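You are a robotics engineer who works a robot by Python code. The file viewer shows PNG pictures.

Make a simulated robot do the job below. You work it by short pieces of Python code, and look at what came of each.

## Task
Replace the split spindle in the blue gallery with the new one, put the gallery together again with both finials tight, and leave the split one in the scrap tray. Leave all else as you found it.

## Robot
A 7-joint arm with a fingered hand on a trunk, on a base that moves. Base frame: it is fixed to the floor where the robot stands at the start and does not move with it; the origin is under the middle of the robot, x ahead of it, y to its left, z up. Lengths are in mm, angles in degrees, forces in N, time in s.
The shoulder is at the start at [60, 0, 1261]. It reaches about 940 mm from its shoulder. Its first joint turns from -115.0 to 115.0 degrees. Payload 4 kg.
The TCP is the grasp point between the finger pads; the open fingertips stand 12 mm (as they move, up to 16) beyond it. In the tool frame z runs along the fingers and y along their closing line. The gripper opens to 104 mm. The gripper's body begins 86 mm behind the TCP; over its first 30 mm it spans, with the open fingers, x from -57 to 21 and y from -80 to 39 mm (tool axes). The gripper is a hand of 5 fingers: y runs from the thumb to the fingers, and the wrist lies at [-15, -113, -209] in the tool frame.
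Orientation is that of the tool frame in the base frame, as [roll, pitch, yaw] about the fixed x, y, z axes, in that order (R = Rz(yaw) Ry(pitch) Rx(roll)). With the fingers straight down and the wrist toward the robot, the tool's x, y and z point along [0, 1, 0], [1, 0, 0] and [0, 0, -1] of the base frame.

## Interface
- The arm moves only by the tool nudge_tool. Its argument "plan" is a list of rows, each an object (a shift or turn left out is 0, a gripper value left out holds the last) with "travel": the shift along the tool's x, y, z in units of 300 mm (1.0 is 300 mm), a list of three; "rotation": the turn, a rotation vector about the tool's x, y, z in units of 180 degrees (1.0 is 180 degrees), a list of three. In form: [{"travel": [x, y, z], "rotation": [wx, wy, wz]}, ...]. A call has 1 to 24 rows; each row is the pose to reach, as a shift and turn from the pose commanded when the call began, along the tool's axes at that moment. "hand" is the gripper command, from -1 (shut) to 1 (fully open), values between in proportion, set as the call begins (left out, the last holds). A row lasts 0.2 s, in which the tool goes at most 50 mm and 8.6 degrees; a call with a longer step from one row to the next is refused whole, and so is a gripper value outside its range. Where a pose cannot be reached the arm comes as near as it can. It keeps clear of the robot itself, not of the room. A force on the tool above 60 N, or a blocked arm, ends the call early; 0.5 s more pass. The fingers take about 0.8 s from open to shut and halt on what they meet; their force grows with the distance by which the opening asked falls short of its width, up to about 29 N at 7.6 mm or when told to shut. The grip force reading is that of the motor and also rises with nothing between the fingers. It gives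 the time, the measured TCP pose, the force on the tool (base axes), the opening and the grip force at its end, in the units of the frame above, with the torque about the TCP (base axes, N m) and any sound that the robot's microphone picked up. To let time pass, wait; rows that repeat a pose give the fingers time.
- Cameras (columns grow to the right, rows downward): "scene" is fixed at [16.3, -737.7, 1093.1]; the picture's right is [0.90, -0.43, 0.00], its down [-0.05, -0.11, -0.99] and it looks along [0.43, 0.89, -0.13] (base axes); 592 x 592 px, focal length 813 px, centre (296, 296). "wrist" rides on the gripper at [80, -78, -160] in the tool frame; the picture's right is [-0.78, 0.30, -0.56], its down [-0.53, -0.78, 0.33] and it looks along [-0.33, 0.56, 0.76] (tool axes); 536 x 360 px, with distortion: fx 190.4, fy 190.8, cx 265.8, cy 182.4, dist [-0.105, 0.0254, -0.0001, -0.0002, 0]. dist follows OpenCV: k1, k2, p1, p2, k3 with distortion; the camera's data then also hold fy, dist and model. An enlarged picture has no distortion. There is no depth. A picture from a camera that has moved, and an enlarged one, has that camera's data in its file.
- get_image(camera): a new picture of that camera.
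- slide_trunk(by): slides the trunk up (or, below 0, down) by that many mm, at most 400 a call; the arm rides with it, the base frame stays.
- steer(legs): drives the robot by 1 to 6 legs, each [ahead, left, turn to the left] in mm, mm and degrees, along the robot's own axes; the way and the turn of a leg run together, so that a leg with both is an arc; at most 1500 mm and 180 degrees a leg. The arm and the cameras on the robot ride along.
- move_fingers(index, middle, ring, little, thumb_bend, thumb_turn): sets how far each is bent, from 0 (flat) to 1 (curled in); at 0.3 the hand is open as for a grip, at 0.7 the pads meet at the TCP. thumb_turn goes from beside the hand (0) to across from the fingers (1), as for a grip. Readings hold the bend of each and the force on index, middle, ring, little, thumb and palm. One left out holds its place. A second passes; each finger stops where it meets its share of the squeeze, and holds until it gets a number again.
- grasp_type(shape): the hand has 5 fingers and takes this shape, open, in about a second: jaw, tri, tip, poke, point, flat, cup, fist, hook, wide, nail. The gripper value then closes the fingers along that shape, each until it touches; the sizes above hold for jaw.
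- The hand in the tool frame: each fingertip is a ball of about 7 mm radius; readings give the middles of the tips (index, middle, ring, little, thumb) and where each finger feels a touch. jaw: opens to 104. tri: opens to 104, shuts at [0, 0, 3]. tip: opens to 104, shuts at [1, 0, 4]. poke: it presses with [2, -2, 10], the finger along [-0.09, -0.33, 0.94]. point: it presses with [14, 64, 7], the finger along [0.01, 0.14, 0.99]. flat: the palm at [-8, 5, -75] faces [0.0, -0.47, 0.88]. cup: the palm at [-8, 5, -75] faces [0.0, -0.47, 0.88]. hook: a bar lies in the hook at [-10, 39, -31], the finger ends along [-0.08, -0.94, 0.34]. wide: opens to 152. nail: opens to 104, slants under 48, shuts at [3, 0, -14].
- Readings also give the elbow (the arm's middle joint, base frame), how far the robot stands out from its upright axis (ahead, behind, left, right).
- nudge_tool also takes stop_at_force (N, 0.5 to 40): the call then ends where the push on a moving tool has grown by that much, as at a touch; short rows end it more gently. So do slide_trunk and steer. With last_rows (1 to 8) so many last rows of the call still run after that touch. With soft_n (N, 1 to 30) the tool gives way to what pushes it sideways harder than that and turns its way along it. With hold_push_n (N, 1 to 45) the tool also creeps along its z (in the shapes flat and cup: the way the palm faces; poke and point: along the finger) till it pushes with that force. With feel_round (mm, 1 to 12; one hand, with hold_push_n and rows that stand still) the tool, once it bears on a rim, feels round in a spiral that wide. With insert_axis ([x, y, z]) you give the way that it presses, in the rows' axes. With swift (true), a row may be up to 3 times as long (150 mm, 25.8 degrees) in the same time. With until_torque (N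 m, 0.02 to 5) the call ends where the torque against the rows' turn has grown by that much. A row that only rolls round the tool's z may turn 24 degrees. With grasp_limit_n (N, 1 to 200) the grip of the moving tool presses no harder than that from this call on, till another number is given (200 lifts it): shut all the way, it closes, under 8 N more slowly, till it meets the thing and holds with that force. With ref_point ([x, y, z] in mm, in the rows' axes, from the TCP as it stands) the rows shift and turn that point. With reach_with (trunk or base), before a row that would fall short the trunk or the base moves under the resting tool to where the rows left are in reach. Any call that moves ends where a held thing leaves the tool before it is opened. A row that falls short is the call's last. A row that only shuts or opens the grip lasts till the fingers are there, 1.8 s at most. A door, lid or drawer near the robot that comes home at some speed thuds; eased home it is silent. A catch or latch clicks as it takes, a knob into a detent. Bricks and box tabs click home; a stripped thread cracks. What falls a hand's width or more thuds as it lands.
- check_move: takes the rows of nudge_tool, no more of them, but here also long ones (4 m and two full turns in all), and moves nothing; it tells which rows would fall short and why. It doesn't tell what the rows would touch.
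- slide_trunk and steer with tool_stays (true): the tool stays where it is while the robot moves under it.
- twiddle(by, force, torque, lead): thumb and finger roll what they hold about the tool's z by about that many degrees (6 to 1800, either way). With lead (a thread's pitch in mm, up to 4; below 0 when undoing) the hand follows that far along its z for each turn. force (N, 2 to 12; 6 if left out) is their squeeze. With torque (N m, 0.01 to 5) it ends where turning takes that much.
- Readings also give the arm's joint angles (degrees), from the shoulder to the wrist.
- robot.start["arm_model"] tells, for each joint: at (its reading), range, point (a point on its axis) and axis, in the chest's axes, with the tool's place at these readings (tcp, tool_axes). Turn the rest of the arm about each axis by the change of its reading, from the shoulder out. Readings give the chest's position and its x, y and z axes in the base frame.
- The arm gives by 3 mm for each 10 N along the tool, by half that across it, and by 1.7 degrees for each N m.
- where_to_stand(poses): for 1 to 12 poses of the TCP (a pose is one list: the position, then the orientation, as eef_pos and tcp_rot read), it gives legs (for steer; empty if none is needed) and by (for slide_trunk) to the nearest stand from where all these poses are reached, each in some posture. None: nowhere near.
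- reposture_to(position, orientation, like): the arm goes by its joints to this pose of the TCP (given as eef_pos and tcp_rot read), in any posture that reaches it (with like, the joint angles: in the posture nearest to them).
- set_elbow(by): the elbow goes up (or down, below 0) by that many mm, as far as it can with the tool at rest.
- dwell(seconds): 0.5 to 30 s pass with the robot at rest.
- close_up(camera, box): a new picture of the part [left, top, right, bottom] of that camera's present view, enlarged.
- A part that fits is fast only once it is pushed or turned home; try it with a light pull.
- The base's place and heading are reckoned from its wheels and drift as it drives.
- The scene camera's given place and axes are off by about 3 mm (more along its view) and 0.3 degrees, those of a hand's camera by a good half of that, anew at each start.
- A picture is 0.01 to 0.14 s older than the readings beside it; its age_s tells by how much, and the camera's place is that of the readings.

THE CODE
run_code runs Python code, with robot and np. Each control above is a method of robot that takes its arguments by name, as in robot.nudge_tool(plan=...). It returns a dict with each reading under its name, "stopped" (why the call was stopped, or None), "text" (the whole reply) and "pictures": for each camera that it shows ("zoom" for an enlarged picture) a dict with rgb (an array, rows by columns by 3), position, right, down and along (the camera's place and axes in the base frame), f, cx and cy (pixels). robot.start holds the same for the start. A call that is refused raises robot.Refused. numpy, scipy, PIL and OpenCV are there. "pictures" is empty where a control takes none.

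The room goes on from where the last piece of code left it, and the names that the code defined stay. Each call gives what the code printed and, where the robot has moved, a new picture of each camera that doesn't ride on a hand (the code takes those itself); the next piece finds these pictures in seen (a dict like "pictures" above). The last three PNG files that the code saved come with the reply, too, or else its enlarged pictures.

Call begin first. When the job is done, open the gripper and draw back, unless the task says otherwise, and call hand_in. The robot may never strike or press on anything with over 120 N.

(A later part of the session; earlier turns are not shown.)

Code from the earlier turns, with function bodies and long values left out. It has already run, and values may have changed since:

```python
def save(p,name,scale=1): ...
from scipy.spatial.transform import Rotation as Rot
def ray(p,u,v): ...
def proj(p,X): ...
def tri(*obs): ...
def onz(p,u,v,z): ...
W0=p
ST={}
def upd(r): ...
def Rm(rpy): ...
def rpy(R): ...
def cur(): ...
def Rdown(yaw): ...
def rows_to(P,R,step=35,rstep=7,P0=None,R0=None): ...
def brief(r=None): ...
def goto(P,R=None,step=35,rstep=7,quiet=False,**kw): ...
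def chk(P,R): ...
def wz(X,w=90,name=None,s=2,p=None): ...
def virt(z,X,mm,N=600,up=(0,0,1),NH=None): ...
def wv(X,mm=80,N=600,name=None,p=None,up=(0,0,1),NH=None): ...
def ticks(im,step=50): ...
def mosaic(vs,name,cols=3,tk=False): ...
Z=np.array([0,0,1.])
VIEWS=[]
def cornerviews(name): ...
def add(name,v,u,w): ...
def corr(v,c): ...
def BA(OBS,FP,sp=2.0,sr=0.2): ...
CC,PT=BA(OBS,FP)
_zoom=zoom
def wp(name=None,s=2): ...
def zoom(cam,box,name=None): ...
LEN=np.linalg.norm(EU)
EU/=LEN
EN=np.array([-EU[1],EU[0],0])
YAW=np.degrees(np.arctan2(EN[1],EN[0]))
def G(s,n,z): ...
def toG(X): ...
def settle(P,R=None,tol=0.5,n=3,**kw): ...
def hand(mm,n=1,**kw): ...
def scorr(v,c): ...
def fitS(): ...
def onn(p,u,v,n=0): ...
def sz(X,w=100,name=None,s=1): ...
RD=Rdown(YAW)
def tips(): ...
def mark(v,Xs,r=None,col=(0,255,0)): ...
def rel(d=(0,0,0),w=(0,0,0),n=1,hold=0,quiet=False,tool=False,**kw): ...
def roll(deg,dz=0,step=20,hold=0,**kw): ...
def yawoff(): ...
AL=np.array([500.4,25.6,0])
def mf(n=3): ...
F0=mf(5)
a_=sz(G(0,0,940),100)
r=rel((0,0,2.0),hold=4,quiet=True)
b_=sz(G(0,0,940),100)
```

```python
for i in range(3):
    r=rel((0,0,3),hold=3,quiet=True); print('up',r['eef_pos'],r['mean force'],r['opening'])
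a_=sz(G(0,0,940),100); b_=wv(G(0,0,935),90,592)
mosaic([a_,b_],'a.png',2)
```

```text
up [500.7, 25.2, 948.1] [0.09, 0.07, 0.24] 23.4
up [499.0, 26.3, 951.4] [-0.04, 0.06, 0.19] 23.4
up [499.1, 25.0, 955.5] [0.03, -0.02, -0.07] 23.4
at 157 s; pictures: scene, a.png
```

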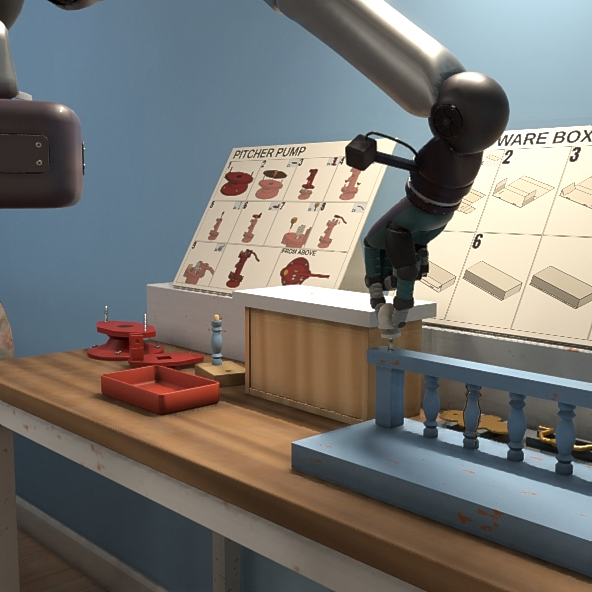

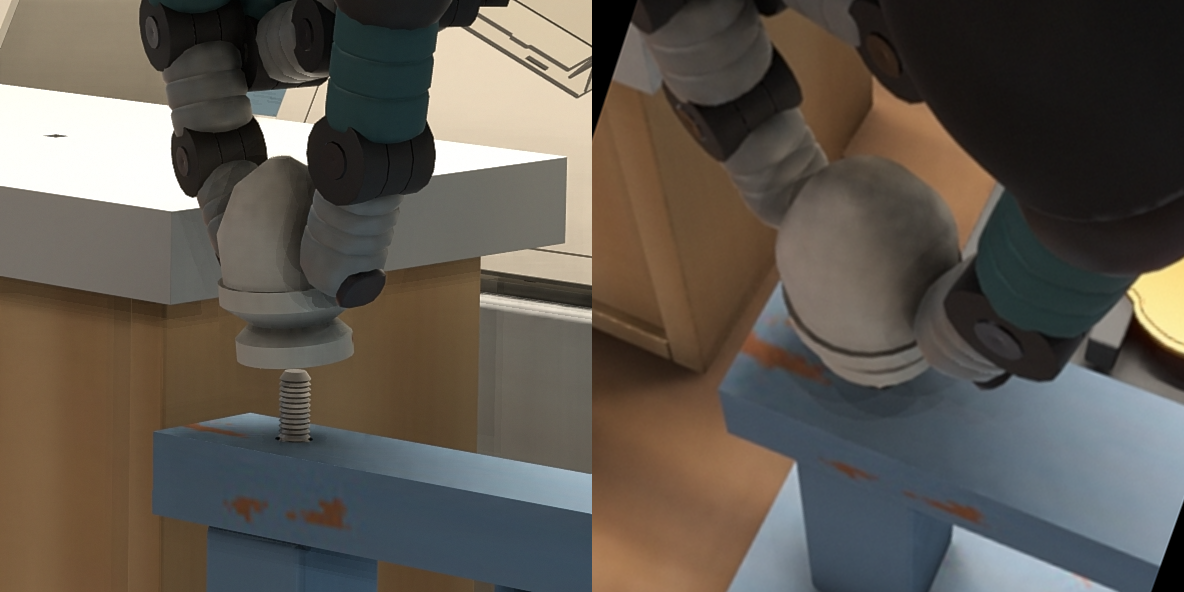

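```python
# mount of the wrist camera, averaged
ms=[];rs=[]
for vs in VIEWS:
    z=vs['bFR']['src']; P,R=z['tcp']; ms.append(R.T@(np.array(z['position'])-P)); rs.append(R.T@np.array([z['right'],z['down'],z['along']]).T)
MP=np.mean(ms,0); MR=Rot.from_matrix(np.array(rs)).mean().as_matrix(); print(np.round(ms,2),np.round(MR,4).tolist())
KF=dict(P=np.array([499.4,25.7,954.6]),R=Rm(ST['tcp_rot']),vp=0.2,vr=0.04)
def cur(): return KF['P'].copy(),KF['R'].copy()
def fuse(r,pos=True,rot=True):
    if pos:
        k=KF['vp']/(KF['vp']+1.0); KF['P']=KF['P']+k*(np.array(r['eef_pos'])-KF['P']); KF['vp']*=1-k
    if rot:
        k=KF['vr']/(KF['vr']+0.05); e=Rot.from_matrix(Rm(r['tcp_rot'])@KF['R'].T).as_rotvec()
        KF['R']=Rot.from_rotvec(k*e).as_matrix()@KF['R']; KF['vr']*=1-k
def reset(r,rot=False):
    upd(r); KF['P']=np.array(r['eef_pos'],float); KF['vp']=1.0
    if rot or np.degrees(Rot.from_matrix(Rm(r['tcp_rot'])@KF['R'].T).magnitude())>0.9: KF['R']=Rm(r['tcp_rot']); KF['vr']=0.05
    return r
def run(rows,**kw):
    P0,R0=cur()
    r=upd(robot.nudge_tool(plan=rows,**kw))
    d=np.array(rows[-1].get('travel',[0,0,0]))*300; w=np.array(rows[-1].get('rotation',[0,0,0]))*180
    if r['stopped'] or any(k in kw for k in('hold_push_n','soft_n','ref_point')):
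        reset(r)
    else:
        KF['P']=P0+R0@d; KF['R']=R0@Rot.from_rotvec(w,degrees=True).as_matrix()
        D=np.linalg.norm(d); A=np.linalg.norm(w)
        if D>0 or A>0: KF['vp']+=(0.003*D+0.004*A)**2+0.002; KF['vr']+=(0.0005*D+0.002*A)**2+0.0002
        if np.linalg.norm(np.array(r['eef_pos'])-KF['P'])>6: print('!! reading far from aim',r['eef_pos'],KF['P']); reset(r)
        else: fuse(r,D>1.4,D>1.4 or A>1)
    if 'sound' in r or 'heard' in r['text'] or 'sound' in r['text']: print('SOUND:',[l for l in r['text'].split('\n') if 'sound' in l or 'heard' in l])
    return r
def brief(r=None):
    r=r or ST
    print('t',r['time'],'G',toG(KF['P']),'read',toG(r['eef_pos']),'rot',rpy(KF['R']),'F',r.get('mean force',r['ft_force']),'T',r['ft_torque'],'open',r['opening'],'gf',r['gripper_force'],'STOP '+str(r['stopped']) if r['stopped'] else '')
def goto(P,R=None,step=35,rstep=7,quiet=False,hold=0,**kw):
    if R is None: R=cur()[1]
    for it in range(8):
        rows=rows_to(P,R,step,rstep); last=len(rows)+hold<=24
        r=run((rows+[rows[-1]]*hold) if last else rows[:min(20,len(rows)-1)],**kw)
        if r['stopped'] or last: break
    if not quiet: brief(r)
    return r
def rel(d=(0,0,0),w=(0,0,0),n=1,hold=0,quiet=False,tool=False,**kw):
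    P0,R0=cur()
    d=np.array(d,float); w=np.array(w,float)
    if not tool: d=R0.T@d; w=R0.T@w
    rows=[{'travel':list(map(float,d*(i+1)/n/300)),'rotation':list(map(float,w*(i+1)/n/180))} for i in range(n)]
    r=run(rows+[rows[-1]]*hold,**kw)
    if not quiet: brief(r)
    return r
def grel(s=0,n=0,z=0,**kw): 
    k=kw.pop('rows',1); return rel(s*EU+n*EN+z*Z,n=k,**kw)
def hand(mm,n=1,**kw):
    h=-1.0 if mm<=0 else float(np.clip(mm/52-1,-1,1))
    return run([{'travel':[0,0,0]}]*n,hand=h,**kw)
def yawoff(): return (rpy(KF['R'])[2]-90-YAW+180)%360-180
def fixcam(p):
    P,R=cur(); A=R@MR
    p['position']=P+R@MP; p['right'],p['down'],p['along']=A[:,0],A[:,1],A[:,2]; p['tcp']=(P,R)
    p['raw']={k:p[k] for k in('position','right','down','along')}
    return corr(p,CC)
def wp(name=None,s=2):
    p=fixcam(robot.get_image(camera='wrist')['pictures']['wrist'])
    if name: save(p,name,s)
    return p
def zoom(cam,box,name=None):
    p=_zoom(cam,box,name)
    return fixcam(p) if cam=='wrist' else p
hand(0,2,grasp_limit_n=8)
rel((0,0,35),n=2)
goto(G(-90,-80,990),Rdown(YAW),step=25)
goto(G(-90,-80,850),Rdown(YAW),step=25)
P,R=cur(); a_=sz(P,100); b_=wv(P-[0,0,10],120,592)
mosaic([a_,b_],'a.png',2)
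```

```text
[[  79.5  -77.2 -160.4]
 [  80.8  -76.6 -161.5]
 [  79.8  -78.  -161.8]
 [  80.5  -76.5 -161.4]
 [  81.   -77.6 -161.3]] [[-0.7758, -0.5354, -0.334], [0.2967, -0.7766, 0.5557], [-0.5569, 0.332, 0.7613]]
t 158.8 G [ -0.3  -2.  989.5] read [  0.3  -2.9 989. ] rot [179.9  -0.2 177.4] F [-0.3, -0.5, -0.2] T [0.0, -0.06, 0.0] open 23.4 gf 3.6 
t 161.7 G [-90.  -79.7 990.3] read [-89.9 -79.1 990.8] rot [179.9   0.1 107.2] F [0.2, -0.5, 0.1] T [0.0, 0.02, 0.0] open 23.3 gf 2.8 
t 163.6 G [-89.8 -79.8 849.4] read [-89.5 -79.5 848.2] rot [180.   -0.  107.1] F [0.8, -0.1, 0.8] T [0.01, -0.04, -0.01] open 23.3 gf 3.4
at 164 s; pictures: scene, a.png
```

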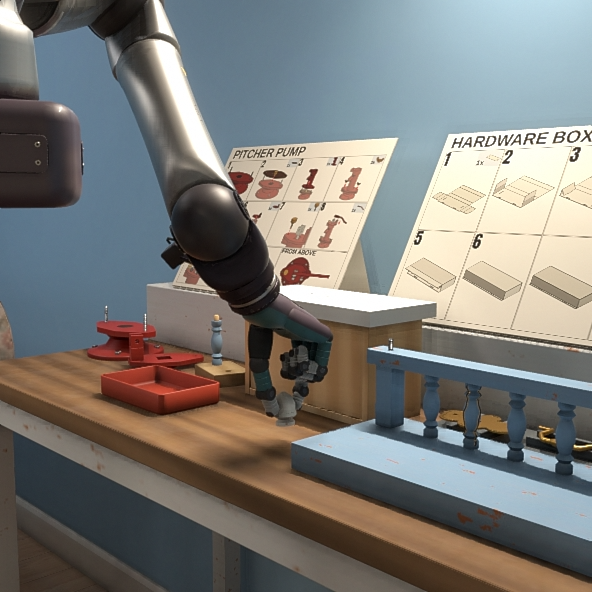

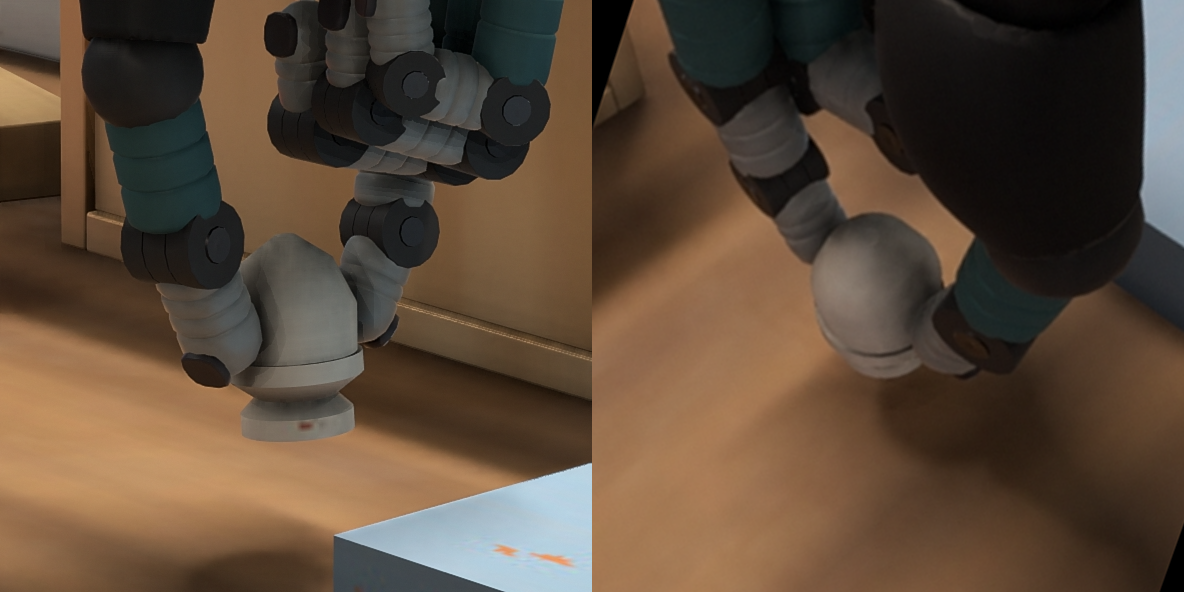

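```python
r=robot.get_image(camera='wrist'); print([k for k in r]); 
def down_touch(dz,step=1.0,thr=1.0,verbose=True,dirn=(0,0,-1)):
    F0=np.array(hand_hold()['mean force']); dirn=np.array(dirn,float)
    for i in range(int(round(dz/step))):
        r=rel(dirn*step,hold=3,quiet=True); F=np.array(r['mean force'])-F0
        if verbose: print(toG(KF['P']),np.round(F,2).tolist())
        if -F@dirn>thr: return True
    return False
def hand_hold(n=5): return run([{'travel':[0,0,0]}]*n)
goto(G(-90,-80,831),Rdown(YAW),step=10)
print(down_touch(14,1.5,1.0))
P,R=cur(); a_=sz(P,100); b_=wv(P-[0,0,10],120,592)
mosaic([a_,b_],'a.png',2)
```

```text
['stopped', 'text', 'taken', 'pictures']
t 164.5 G [-90.3 -79.7 831.2] read [-91.3 -78.8 831.9] rot [180.    0.  107.1] F [0.6, 0.6, -0.6] T [0.0, 0.03, -0.03] open 23.3 gf 4.1 
[-90.6 -79.7 829.9] [0.12, -0.18, -0.04]
[-90.5 -79.7 828.4] [-0.34, -0.28, 0.09]
[-90.5 -79.9 827. ] [0.28, -0.17, 0.24]
[-90.5 -80.  825.4] [-0.38, -0.86, 0.77]
[-90.5 -80.  824. ] [0.03, -0.27, 2.34]
True
at 171 s; pictures: scene, a.png
```

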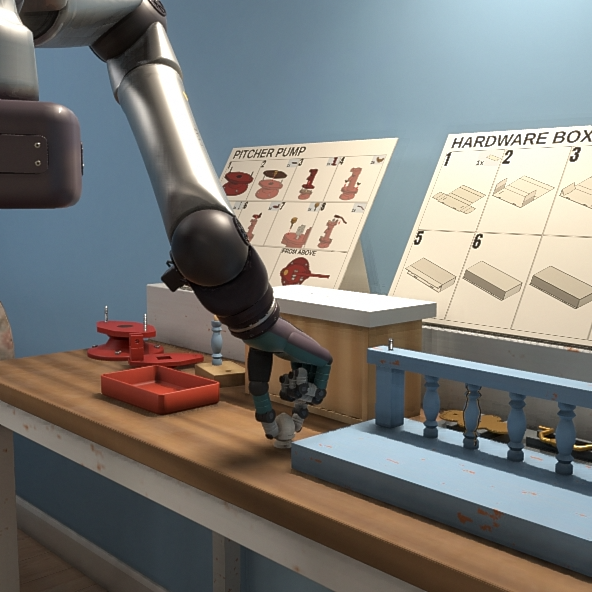

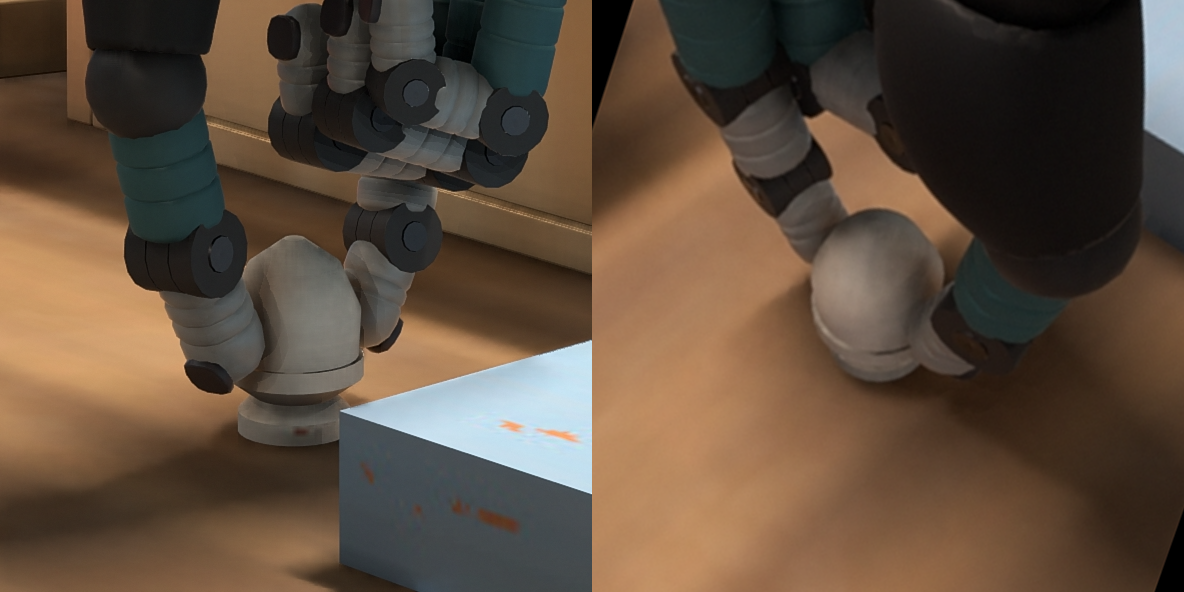

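```python
rel((0,0,0.5),quiet=True)
hand(30,2); hand(44,2)
FINL=cur()[0]
rel((0,0,50),n=3)
a_=sz(G(-90,-80,825),100)
goto(G(-90,-80,1010),RD)
goto(G(LEN,0,1010),RD)
b_=wv(G(LEN,0,935),90,592)
mosaic([a_,b_],'a.png',2)
W5=wp('b.png')
```

```text
t 175.3 G [-90.1 -80.2 874.5] read [-87.4 -81.5 874.4] rot [180.    0.  107.1] F [0.0, -0.3, -1.0] T [0.0, 0.02, 0.01] open 40.9 gf 0.0 
t 176.7 G [ -90.4  -80.6 1010.1] read [ -91.8  -82.7 1010.4] rot [180.    0.  107.1] F [-0.6, 0.1, 0.7] T [-0.01, -0.01, -0.01] open 40.9 gf 0.0 
t 180.3 G [ 324.1    0.2 1010.3] read [ 324.3    0.4 1010.5] rot [180.   -0.1 107.1] F [-0.7, 0.9, -0.7] T [0.01, -0.02, 0.02] open 40.9 gf 0.0
at 180 s; pictures: scene, a.png, b.png
```

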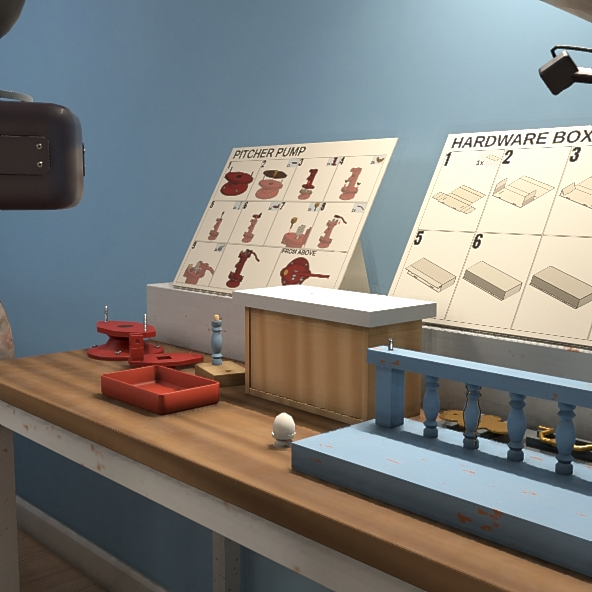

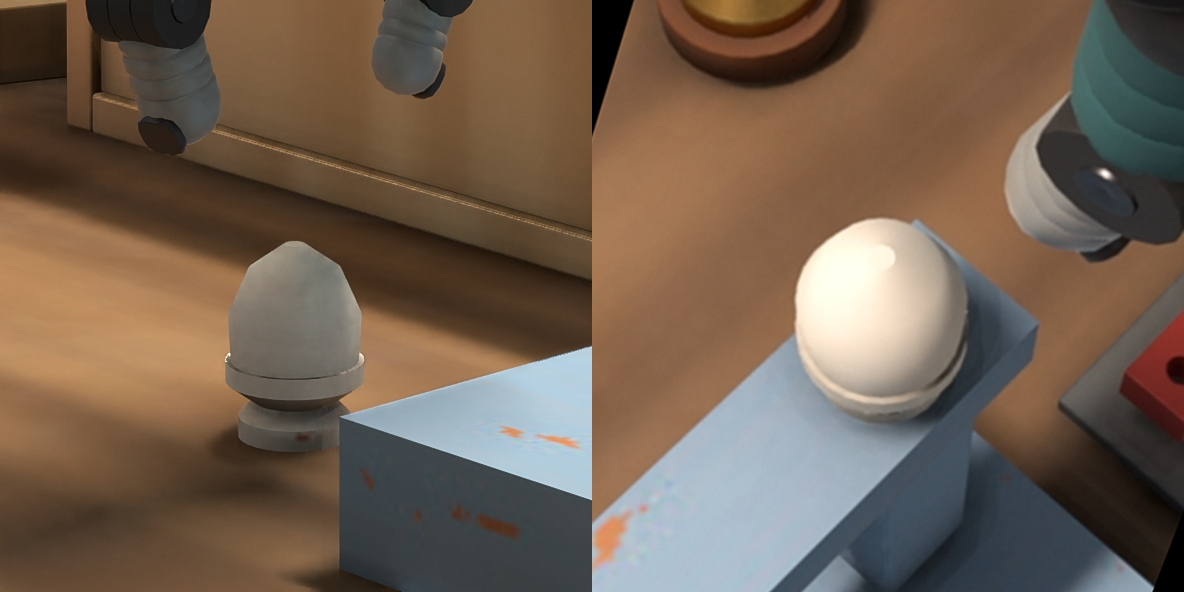

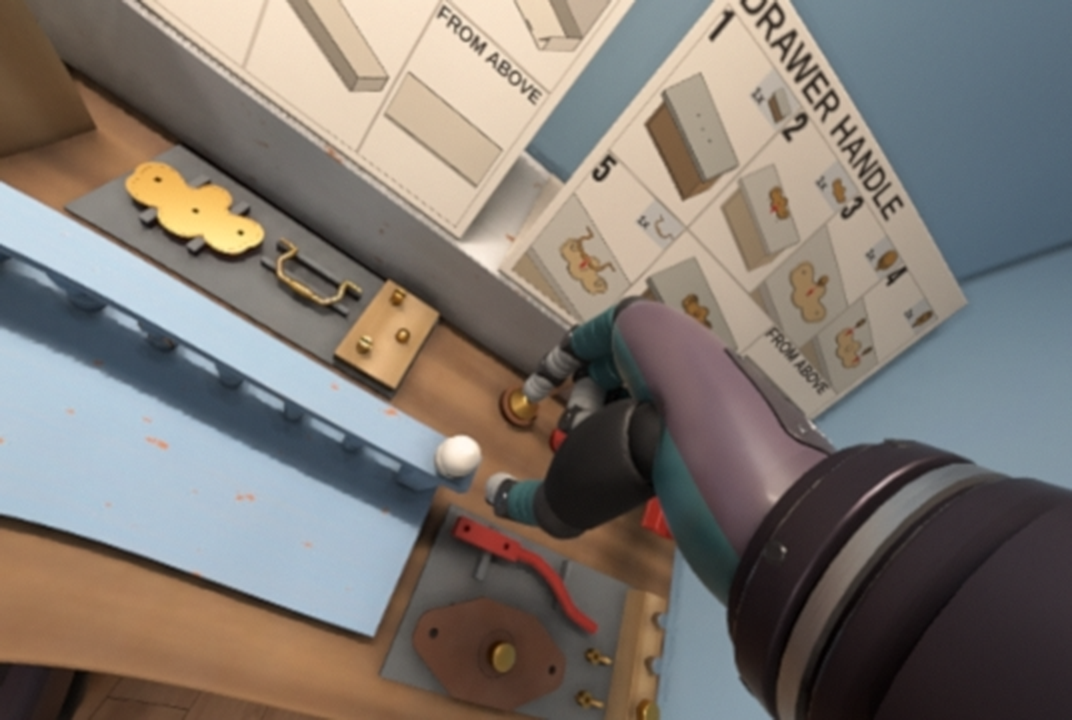

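```python
X,e=tri((W0,518/2,235/2),(W5,519/2,405/2)); print('rod base',toG(X),e)
o,d=ray(W0,585/2,143/2); t=np.linalg.lstsq(np.c_[d[:2]],(X-o)[:2],rcond=None)[0][0]; print('rod top',toG(o+t*d))
Xp=onz(W0,578/2,272/2,805); print('pump base',toG(Xp))
o,d=ray(W0,637/2,218/2); t=np.linalg.lstsq(np.c_[d[:2]],(Xp-o)[:2],rcond=None)[0][0]; print('pump top',toG(o+t*d))
print('finial R tip', toG(onz(b_,881-592,258,950.2)), 'rail FR',toG(onz(b_,1038-592,323,912.2)),'rail BR',toG(onz(b_,916-592,220,912.2)))
```

```text
rod base [409.5 125.  812.5] [5.389488872175308, 5.389488872175269]
rod top [ 398.3  129.9 1005.9]
pump base [553.5 121.4 805. ]
pump top [546.  127.1 959.5]
finial R tip [322.2  -0.1 950.2] rail FR [345.1 -13.9 912.2] rail BR [345.2  13.9 912.2]
at 180 s; pictures: none, as the robot has not moved
```

```python
SR=322.4
goto(G(SR,0,975),Rdown(YAW-20))
goto(G(SR,0,938),Rdown(YAW-20),step=8)
def ft(n=5):
    F=[];T=[]
    for i in range(n):
        r=hand_hold(2); F.append(r['mean force']);T.append(r['ft_torque'])
    return np.mean(F,0),np.mean(T,0)
def gF(F): return np.array([F@EU,F@EN,F[2]])
F0,T0=ft(8); print('zero',np.round(F0,2).tolist(),np.round(T0,3).tolist())
r=hand(0,3,grasp_limit_n=12); print(r['fingertips'][0],r['fingertips'][4],r['touch'],r['opening'],r['finger forces'])
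F,T=ft(4); print(np.round(gF(F-F0),2).tolist(),np.round(T-T0,3).tolist())
b_=wv(G(SR,0,935),70,592); RF0=b_
for i in range(10):
    rel(w=(0,0,-1.5),tool=True,quiet=True)
    F,T=ft(5); print(round(yawoff(),1),np.round(gF(F-F0),2).tolist(),np.round(T-T0,3).tolist())
a_=wv(G(SR,0,935),70,592)
mosaic([b_,a_],'a.png',2)
```

```text
t 181.5 G [322.9  -0.3 974.8] read [323.7  -0.8 974.6] rot [-180.     0.1   87. ] F [0.4, -1.0, -0.4] T [0.02, -0.03, -0.05] open 40.9 gf 0.1 
t 183.0 G [322.1  -0.2 938.1] read [321.4  -0.5 938.5] rot [-180.     0.1   87.1] F [-0.5, 0.1, -0.4] T [-0.02, 0.02, -0.01] open 40.9 gf 0.1 
zero [0.08, -0.01, -0.11] [0.012, -0.004, 0.001]
[0.0, 16.4, 4.6] [0.2, -17.5, 2.9] [[-0.3, 11.7, 4.0], None, None, None, [-0.6, -13.3, 3.2]] 20.1 [11.2, 0.0, 0.1, 0.1, 10.4, 0.1]
[-1.44, 1.06, 0.07] [0.013, 0.031, 0.021]
-18.6 [-1.16, 1.36, 0.21] [0.002, -0.01, -0.015]
-17.1 [-1.44, 1.21, 0.15] [-0.0, -0.004, -0.047]
-15.7 [-2.16, 1.62, 0.2] [-0.004, -0.012, -0.041]
-14.2 [-1.18, 0.08, -0.03] [-0.005, -0.008, -0.049]
-12.7 [-0.33, -0.95, 1.2] [-0.004, -0.022, -0.053]
-11.2 [-0.76, 0.88, 2.11] [-0.002, -0.032, -0.029]
-9.7 [0.4, -0.31, 0.15] [-0.004, -0.024, -0.045]
-8.2 [1.11, -0.53, 0.12] [-0.012, -0.01, -0.049]
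-6.8 [-0.98, 0.7, 0.12] [-0.002, -0.034, -0.035]
-5.3 [0.32, -0.43, 2.12] [-0.006, -0.022, -0.023]
at 223 s; pictures: scene, a.png
```

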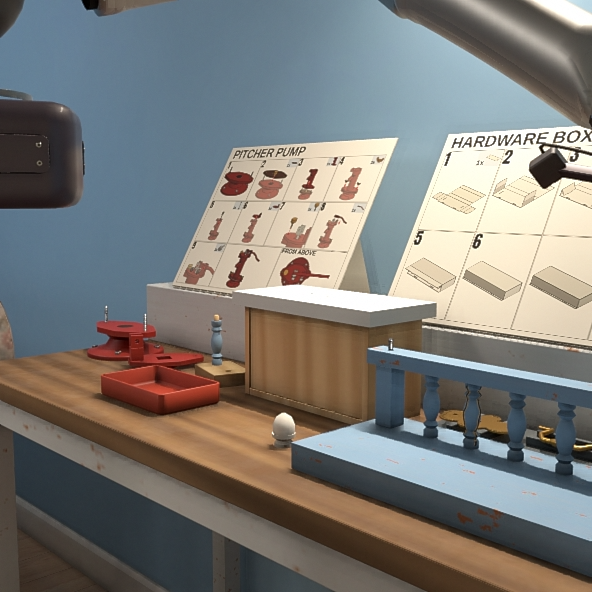

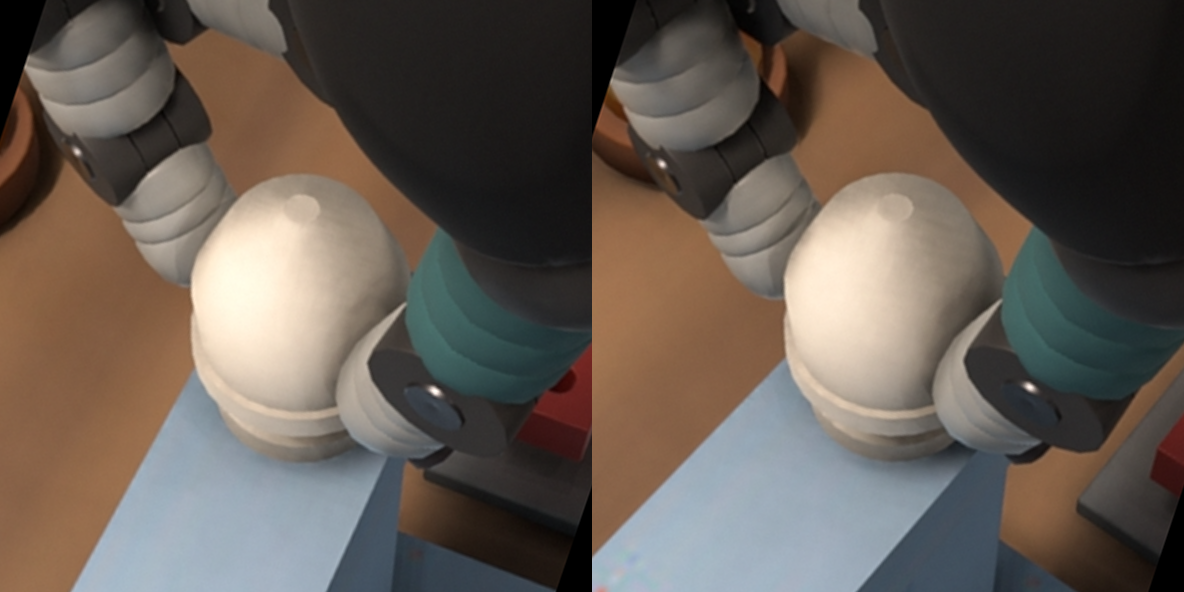

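```python
turned=15
for i in range(5):
    roll(-15,dz=-15/360,quiet=True); turned+=15
    F,T=ft(4); print(round(yawoff(),1),np.round(gF(F-F0),2).tolist(),np.round(T-T0,3).tolist())
AXR=cur()[0].copy(); print(toG(AXR))
def undo_stroke(ang=140,grip=6):
    global turned
    hand(36,1)
    roll(ang,step=20,quiet=True)
    r=hand(0,1,grasp_limit_n=grip); o=r['opening']
    r=roll(-ang,dz=-ang/360,step=14,hold=3,quiet=True); turned+=ang
    print(turned,toG(KF['P']),'open',o,r['opening'],'F',gF(np.array(r['mean force'])),'T',r['ft_torque'],r['stopped'])
    return r
for i in range(5): undo_stroke()
a_=wv(G(SR,0,935),70,592,'a.png')
```

```text
9.8 [-0.53, -1.06, 2.21] [-0.048, 0.034, 0.001]
24.8 [0.04, -0.91, 2.75] [-0.05, 0.056, -0.036]
39.7 [0.26, -2.14, 2.85] [-0.04, 0.024, -0.029]
54.8 [1.23, -2.35, 3.4] [-0.06, -0.001, -0.026]
69.8 [1.13, -2.85, 3.28] [-0.045, 0.009, -0.051]
[322.1  -0.2 938.4]
230 [322.1  -0.2 938.7] open 20.4 19.6 F [-0.4 -1.3  0.1] T [-0.03, 0.0, -0.04] None
370 [322.1  -0.2 939.1] open 20.7 19.7 F [ 1.2 -2.3  0.4] T [-0.02, -0.03, -0.03] None
510 [322.1  -0.2 939.5] open 19.2 19.0 F [ 0.9 -0.4  0.3] T [0.0, 0.02, -0.03] None
650 [322.1  -0.2 939.9] open 21.7 20.5 F [ 0.8 -3.2  1.3] T [-0.05, -0.02, -0.04] None
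790 [322.1  -0.2 940.3] open 23.7 22.6 F [ 1.7 -2.5 -0.1] T [-0.02, 0.01, -0.07] None
at 286 s; pictures: scene, a.png
```

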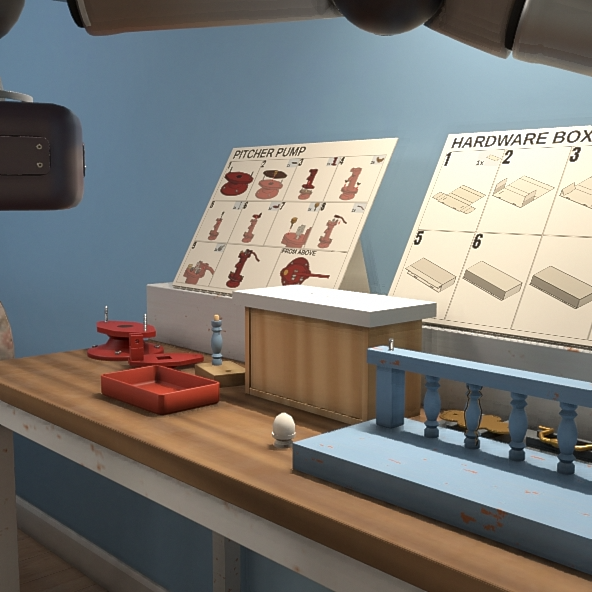

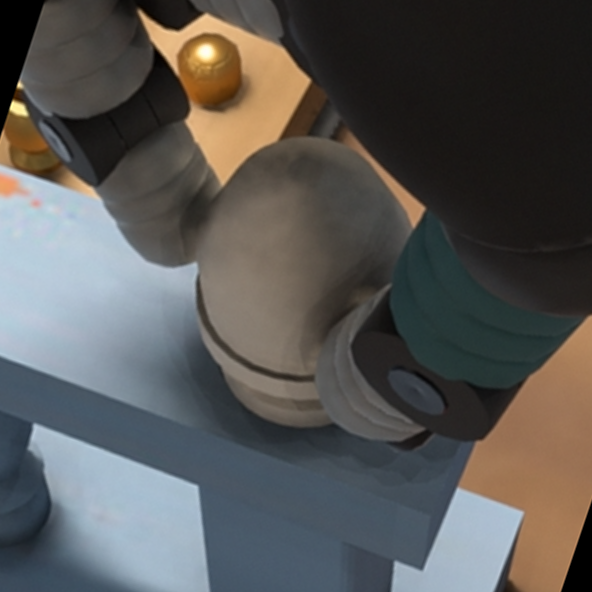

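```python
grel(0.3,-0.5,0,quiet=True)
for i in range(5): undo_stroke()
def pulltest(d=2.0):
    Fa,_=ft(2)
    rel((0,0,d),hold=2,quiet=True); Fb,_=ft(2)
    print('pull',gF(Fa),gF(Fb)); return Fb[2]
b_=wv(G(SR,0,935),70,592)
fz=pulltest()
a_=wv(G(SR,0,935),70,592)
mosaic([b_,a_],'a.png',2)
```

```text
930 [322.4  -0.7 940.7] open 22.9 21.2 F [1.5 3.2 0.1] T [-0.03, -0.04, -0.06] None
1070 [322.4  -0.7 941.1] open 21.2 20.0 F [-2.9  1.3  0.8] T [0.0, -0.01, -0.05] None
1210 [322.4  -0.7 941.5] open 18.8 19.3 F [-1.9  3.8  0.9] T [0.04, -0.01, -0.05] None
1350 [322.4  -0.7 941.9] open 18.1 19.6 F [-1.5 -3.4  0.5] T [0.02, 0.0, -0.06] None
1490 [322.4  -0.7 942.2] open 26.3 22.9 F [ 1.6 -3.5  0.3] T [0.02, 0.02, -0.03] None
pull [ 1.9 -3.6 -0.1] [ 2.2 -2.5 -1.6]
at 340 s; pictures: scene, a.png
```

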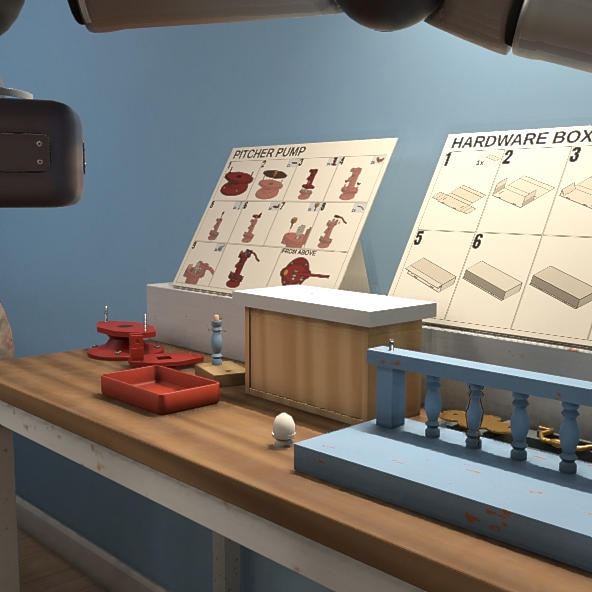

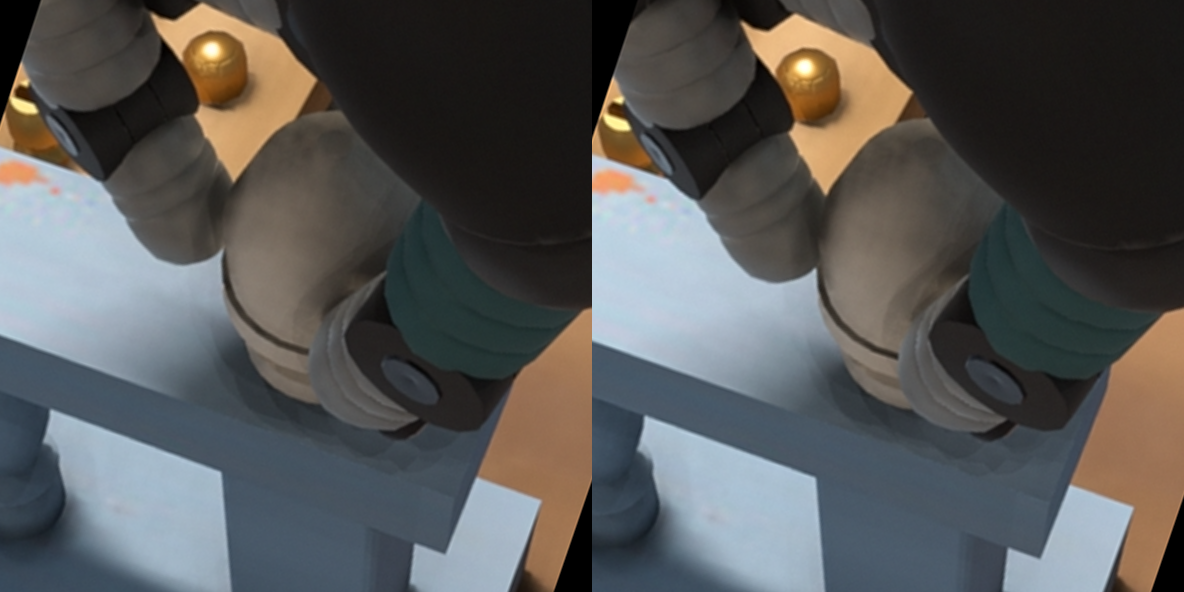

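```python
rel((0,0,-1.5),quiet=True)
hand(46,2)
goto(G(SR,0,985),quiet=True)
v1=wv(G(SR,0,945),70,592)
goto(G(SR,0,985),Rdown(YAW-30))
v2=wv(G(SR,0,945),70,592)
mosaic([v1,v2],'a.png',2,True)
```

```text
t 346.5 G [322.4  -0.  985. ] read [320.7   1.1 986. ] rot [179.9   0.1  77.2] F [-0.6, 1.1, -0.7] T [-0.01, -0.02, 0.02] open 45.1 gf 0.1
at 346 s; pictures: scene, a.png
```

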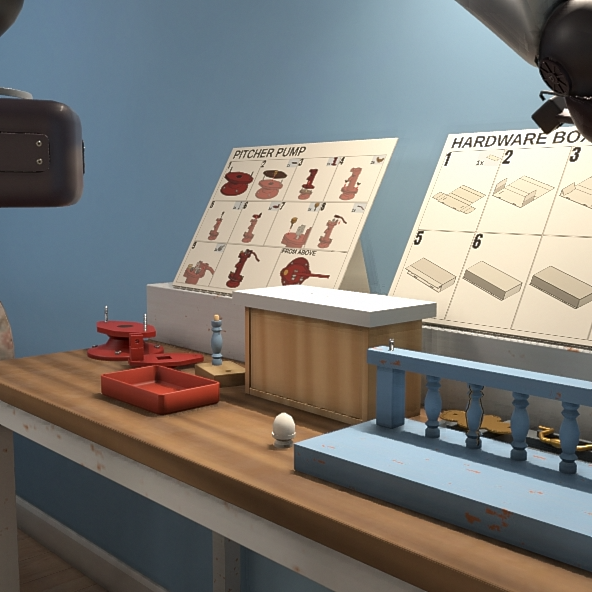

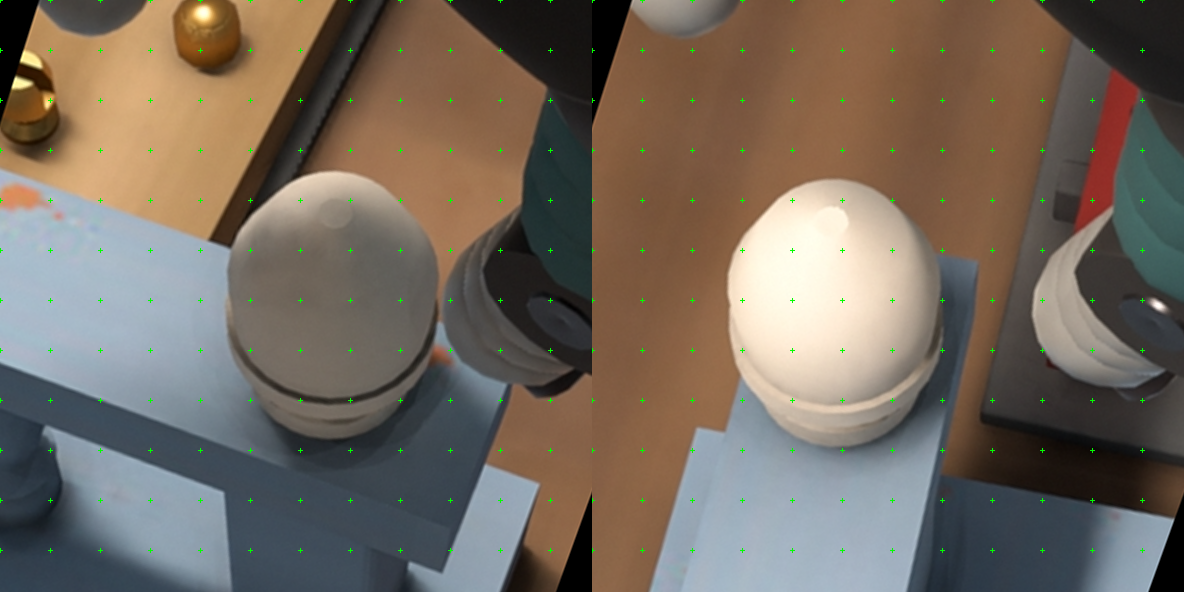

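```python
X,e=tri((v1,336,213),(v2,832-592,220)); print('tip',toG(X),e)
X2,e=tri((v1,456,530),(v2,978-592,263)); print('rail FR',toG(X2),e)
for v,uv in((v1,(336,213)),(v2,(240,220))): print(toG(onz(v,*uv,954.3)))
for v,uv in((v1,(456,530)),(v2,(386,263))): print(toG(onz(v,*uv,912.2)))
```

```text
tip [324.7   6.9 955.4] [0.36759449599622024, 0.3675944959961306]
rail FR [347.9  -6.7 913. ] [0.09141001617790896, 0.0914100161777206]
[324.3   7.1 954.3]
[325.6   7.4 954.3]
[347.8  -6.5 912.2]
[348.4  -6.6 912.2]
at 346 s; pictures: none, as the robot has not moved
```

```python
AXR=G(325.0,7.1,0)
goto(AXR+[0,0,1000],Rdown(YAW-30))
r=upd(robot.grasp_type(shape='tri')); print(r['fingertips'],r['opening'])
for mm in (50,36,26,16,8):
    r=hand(mm,2); print(mm,r['opening'],r['fingertips'])
P,R=cur(); v1=wv(P,90,592)
hand(50,2)
v2=wv(P,90,592)
mosaic([v1,v2],'a.png',2)
```

```text
t 347.2 G [ 324.4    7.6 1000.2] read [ 323.3    8.5 1000.5] rot [180.    0.   77.2] F [-0.1, 0.3, -0.4] T [0.0, 0.0, -0.02] open 45.1 gf 0.0 
[[8.2, 58.8, 2.9], [-9.3, 54.2, 3.8], [-25.6, -8.3, -56.1], [-35.8, -8.3, -61.6], [0.2, -58.6, 2.6]] 100.1
50 50.6 [[7.5, 32.3, 4.5], [-8.8, 31.7, 3.8], [-25.2, -7.1, -55.7], [-35.8, -8.3, -61.6], [0.1, -32.7, 2.6]]
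36 35.7 [[8.0, 23.8, 4.0], [-9.3, 23.9, 4.2], [-25.2, -7.1, -55.7], [-35.8, -8.3, -61.6], [0.0, -26.2, 2.9]]
26 25.4 [[7.4, 19.6, 4.4], [-8.7, 19.9, 3.1], [-25.2, -7.1, -55.7], [-35.8, -8.3, -61.6], [0.4, -20.0, 3.0]]
16 13.8 [[8.6, 14.7, 5.1], [-8.8, 15.1, 3.8], [-25.2, -7.1, -55.7], [-35.8, -8.3, -61.6], [0.8, -16.3, 3.2]]
8 9.6 [[9.2, 11.0, 5.2], [-7.9, 10.1, 4.5], [-24.9, -7.0, -54.7], [-36.5, -8.1, -60.9], [-0.2, -11.9, 2.9]]
at 356 s; pictures: scene, a.png
```

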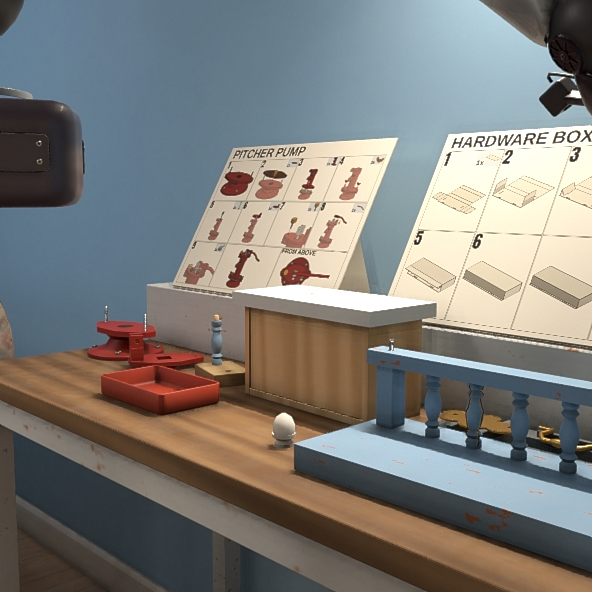

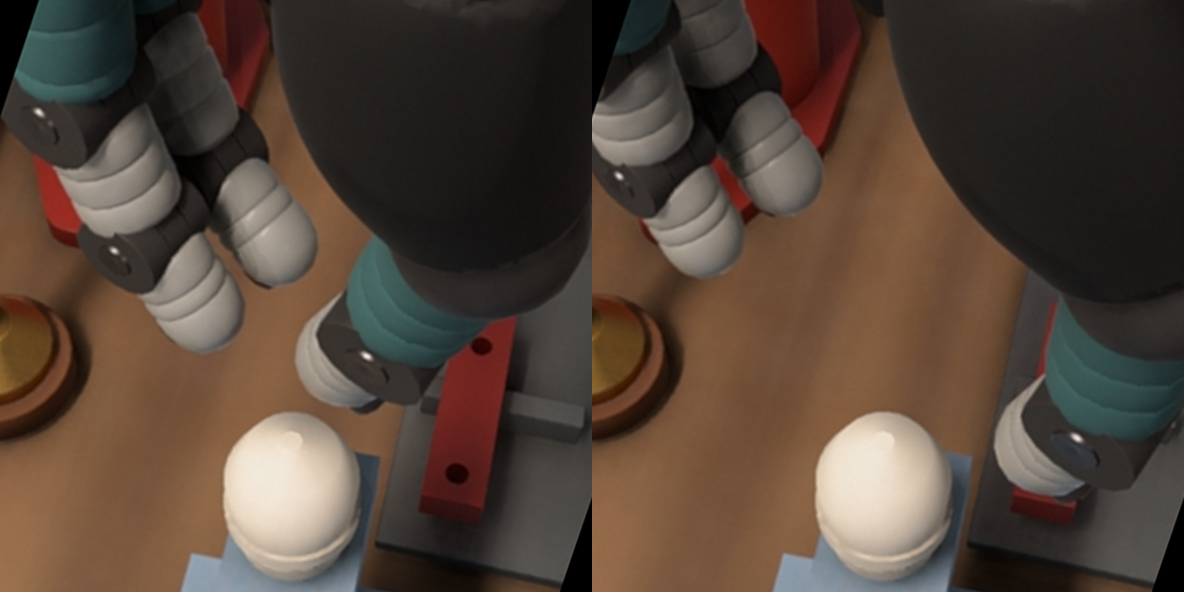

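```python
hand(44,1)
goto(AXR+[0,0,975],Rdown(YAW-60),quiet=True)
goto(AXR+[0,0,942.5],Rdown(YAW-60),step=8)
r=hand(0,3,grasp_limit_n=7); print(r['fingertips'],r['touch'],r['opening'],r['finger forces'],gF(np.array(r['mean force'])))
for i in range(4):
    r=roll(-30,dz=-30/360,step=6,hold=3,quiet=True); turned+=30; print(round(yawoff()),gF(np.array(r['mean force'])),r['ft_torque'],r['finger forces'])
b_=wv(AXR+[0,0,935],70,592)
fz=pulltest()
a_=wv(AXR+[0,0,935],70,592)
mosaic([b_,a_],'a.png',2)
```

```text
t 360.2 G [324.9   7.2 942.8] read [324.4   7.4 944. ] rot [180.    0.1  47.1] F [-0.1, 0.0, 0.0] T [0.0, 0.0, 0.0] open 44.9 gf 0.0 
[[7.9, 17.5, 3.7], [-9.0, 16.0, 4.3], [-24.9, -6.5, -62.5], [-36.3, -7.1, -67.8], [0.2, -18.6, 3.1]] [[4.9, 12.3, 2.9], [-5.7, 11.5, 3.1], None, None, [1.1, -13.5, 2.2]] 21.5 [1.8, 2.0, 0.0, 0.0, 3.9, 0.1] [-0.1 -0.2  0. ]
-30 [ 0.5 -0.6  0.1] [0.02, 0.01, -0.04] [1.4, 3.2, 0.0, 0.0, 3.8, 0.1]
0 [ 0.2 -0.3  0.1] [0.0, 0.02, 0.01] [1.4, 2.6, 0.0, 0.0, 3.8, 0.0]
30 [1.4 0.9 1.7] [0.0, 0.01, -0.02] [2.1, 4.5, 0.0, 0.0, 5.6, 0.0]
60 [0.9 0.7 0.3] [0.04, -0.03, -0.01] [1.6, 3.5, 0.0, 0.0, 4.6, 0.0]
pull [0.4 1.6 0. ] [-0.7  0.8 -3.8]
at 373 s; pictures: scene, a.png
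```

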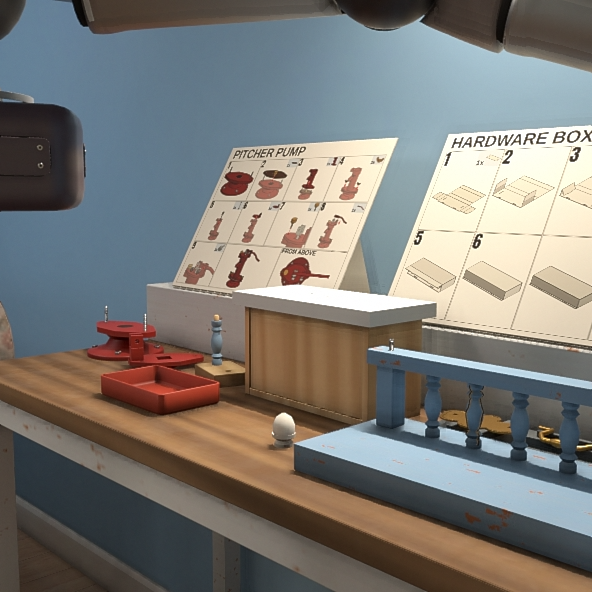

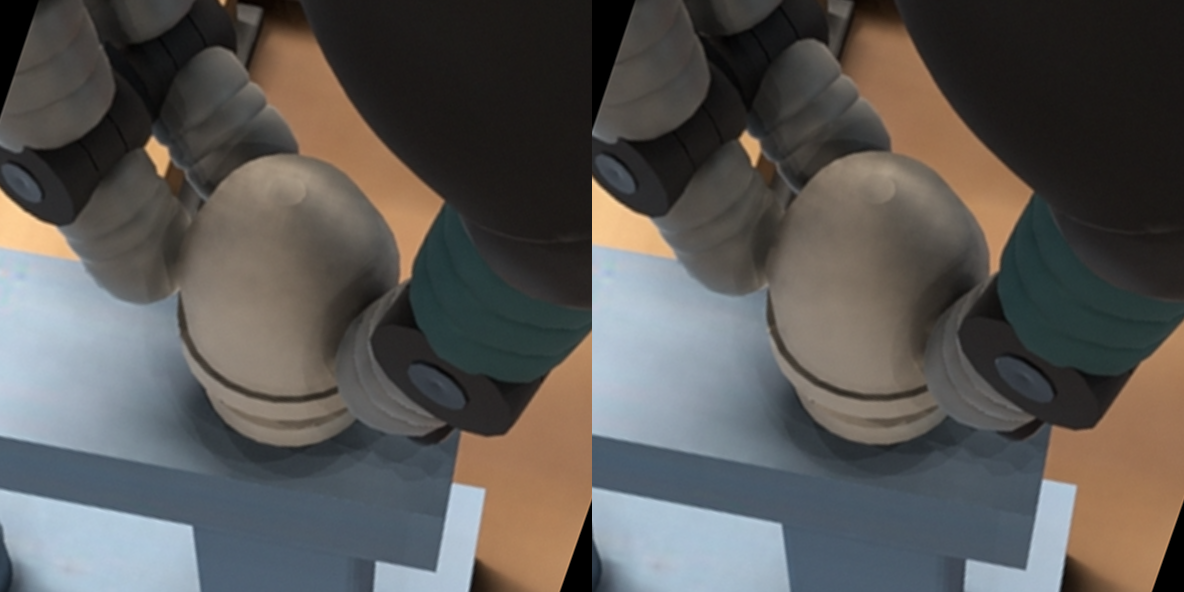

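```python
def undo2(ang=120,grip=7):
    global turned
    hand(38,1); roll(ang,step=15,quiet=True)
    r=hand(0,2,grasp_limit_n=grip); o=r['opening']
    r=roll(-ang,dz=-ang/360,step=6,hold=3,quiet=True); turned+=ang
    print(turned,toG(KF['P']),'open',o,r['opening'],'F',gF(np.array(r['mean force'])),'T',r['ft_torque'],r['stopped'])
for i in range(5):
    rel((0,0,-2),quiet=True)
    undo2()
    fz=pulltest()
    if fz>-0.7: break
a_=wv(AXR+[0,0,935],70,592,'a.png')
```

```text
1730 [324.8   7.3 943.5] open 17.8 17.9 F [-0.3  0.4  0.2] T [-0.02, 0.01, -0.01] None
pull [ 0.1  0.2 -0.1] [-0.1  0.  -0. ]
at 387 s; pictures: scene, a.png
```

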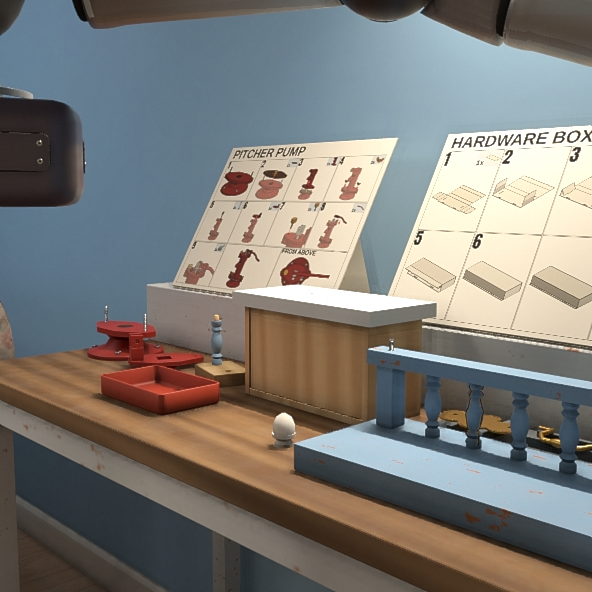

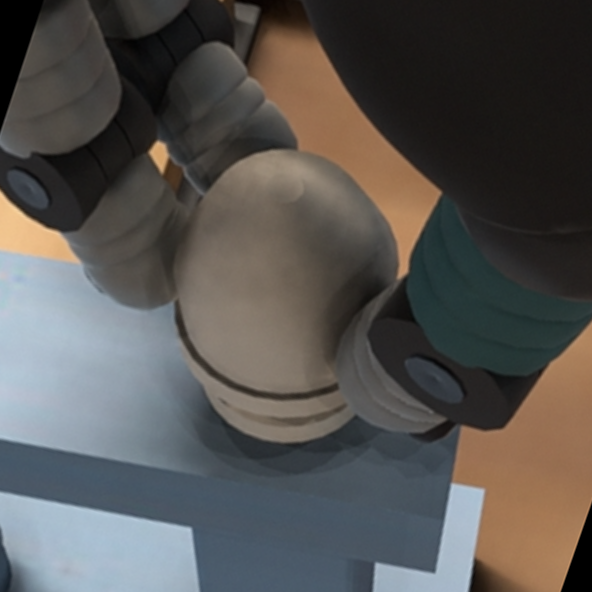

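```python
for i in range(4):
    r=rel((0,0,3),hold=2,quiet=True); print('up',r['mean force'],r['opening'],r['finger forces'])
rel((0,0,45),n=3)
goto(G(325,-60,1010),RD,step=25)
goto(G(-170,-80,1010),RD,step=30)
goto(G(-170,-80,832),RD,step=20)
print(ST['finger forces'])
print(down_touch(14,1.5,1.0))
P,R=cur(); a_=sz(P,100); b_=wv(P-[0,0,10],120,592)
mosaic([a_,b_],'a.png',2)
```

```text
up [0.26, 0.75, -0.3] 17.3 [4.5, 2.6, 0.0, 0.0, 6.5, 0.0]
up [0.4, 0.15, -0.52] 17.3 [4.6, 2.6, 0.0, 0.0, 6.4, 0.0]
up [-0.38, 0.02, -0.15] 16.8 [5.0, 2.5, 0.0, 0.1, 7.0, 0.0]
up [0.3, -0.14, 0.15] 16.4 [5.1, 2.5, 0.0, 0.0, 7.0, 0.0]
t 391.1 G [ 324.6    7.6 1001.9] read [ 325.6    8.6 1003.2] rot [-179.9   -0.2  166.8] F [-0.6, -0.3, -0.3] T [0.02, 0.03, -0.02] open 16.4 gf 7.0 
t 393.5 G [ 325.   -59.9 1010.4] read [ 325.   -59.7 1011.7] rot [179.9  -0.1 107.2] F [0.4, -0.1, 0.7] T [-0.01, 0.0, 0.01] open 17.8 gf 6.8 
t 398.1 G [-168.7  -80.4 1009.1] read [-168.1  -80.5 1008.7] rot [179.9  -0.1 107.2] F [0.3, 0.8, 0.2] T [0.03, -0.03, -0.01] open 16.5 gf 7.1 
t 400.5 G [-169.8  -80.6  832.5] read [-169.7  -81.2  833.1] rot [180.   -0.1 107.2] F [0.6, -0.6, 0.9] T [-0.01, -0.02, 0.01] open 16.5 gf 7.0 
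[5.8, 3.2, 0.1, 0.1, 7.2, 0.1]
[-170.5  -80.7  830.9] [0.08, -0.2, -0.01]
[-170.6  -80.3  829.7] [-0.11, -0.38, 0.09]
[-170.5  -80.1  828.2] [-0.31, -0.19, -0.16]
[-170.4  -80.2  826.8] [-0.05, -0.21, 0.04]
[-170.2  -80.5  825.3] [-0.47, -0.27, -0.16]
[-170.1  -80.3  823.8] [-0.81, -0.62, 2.01]
True
at 407 s; pictures: scene, a.png
```

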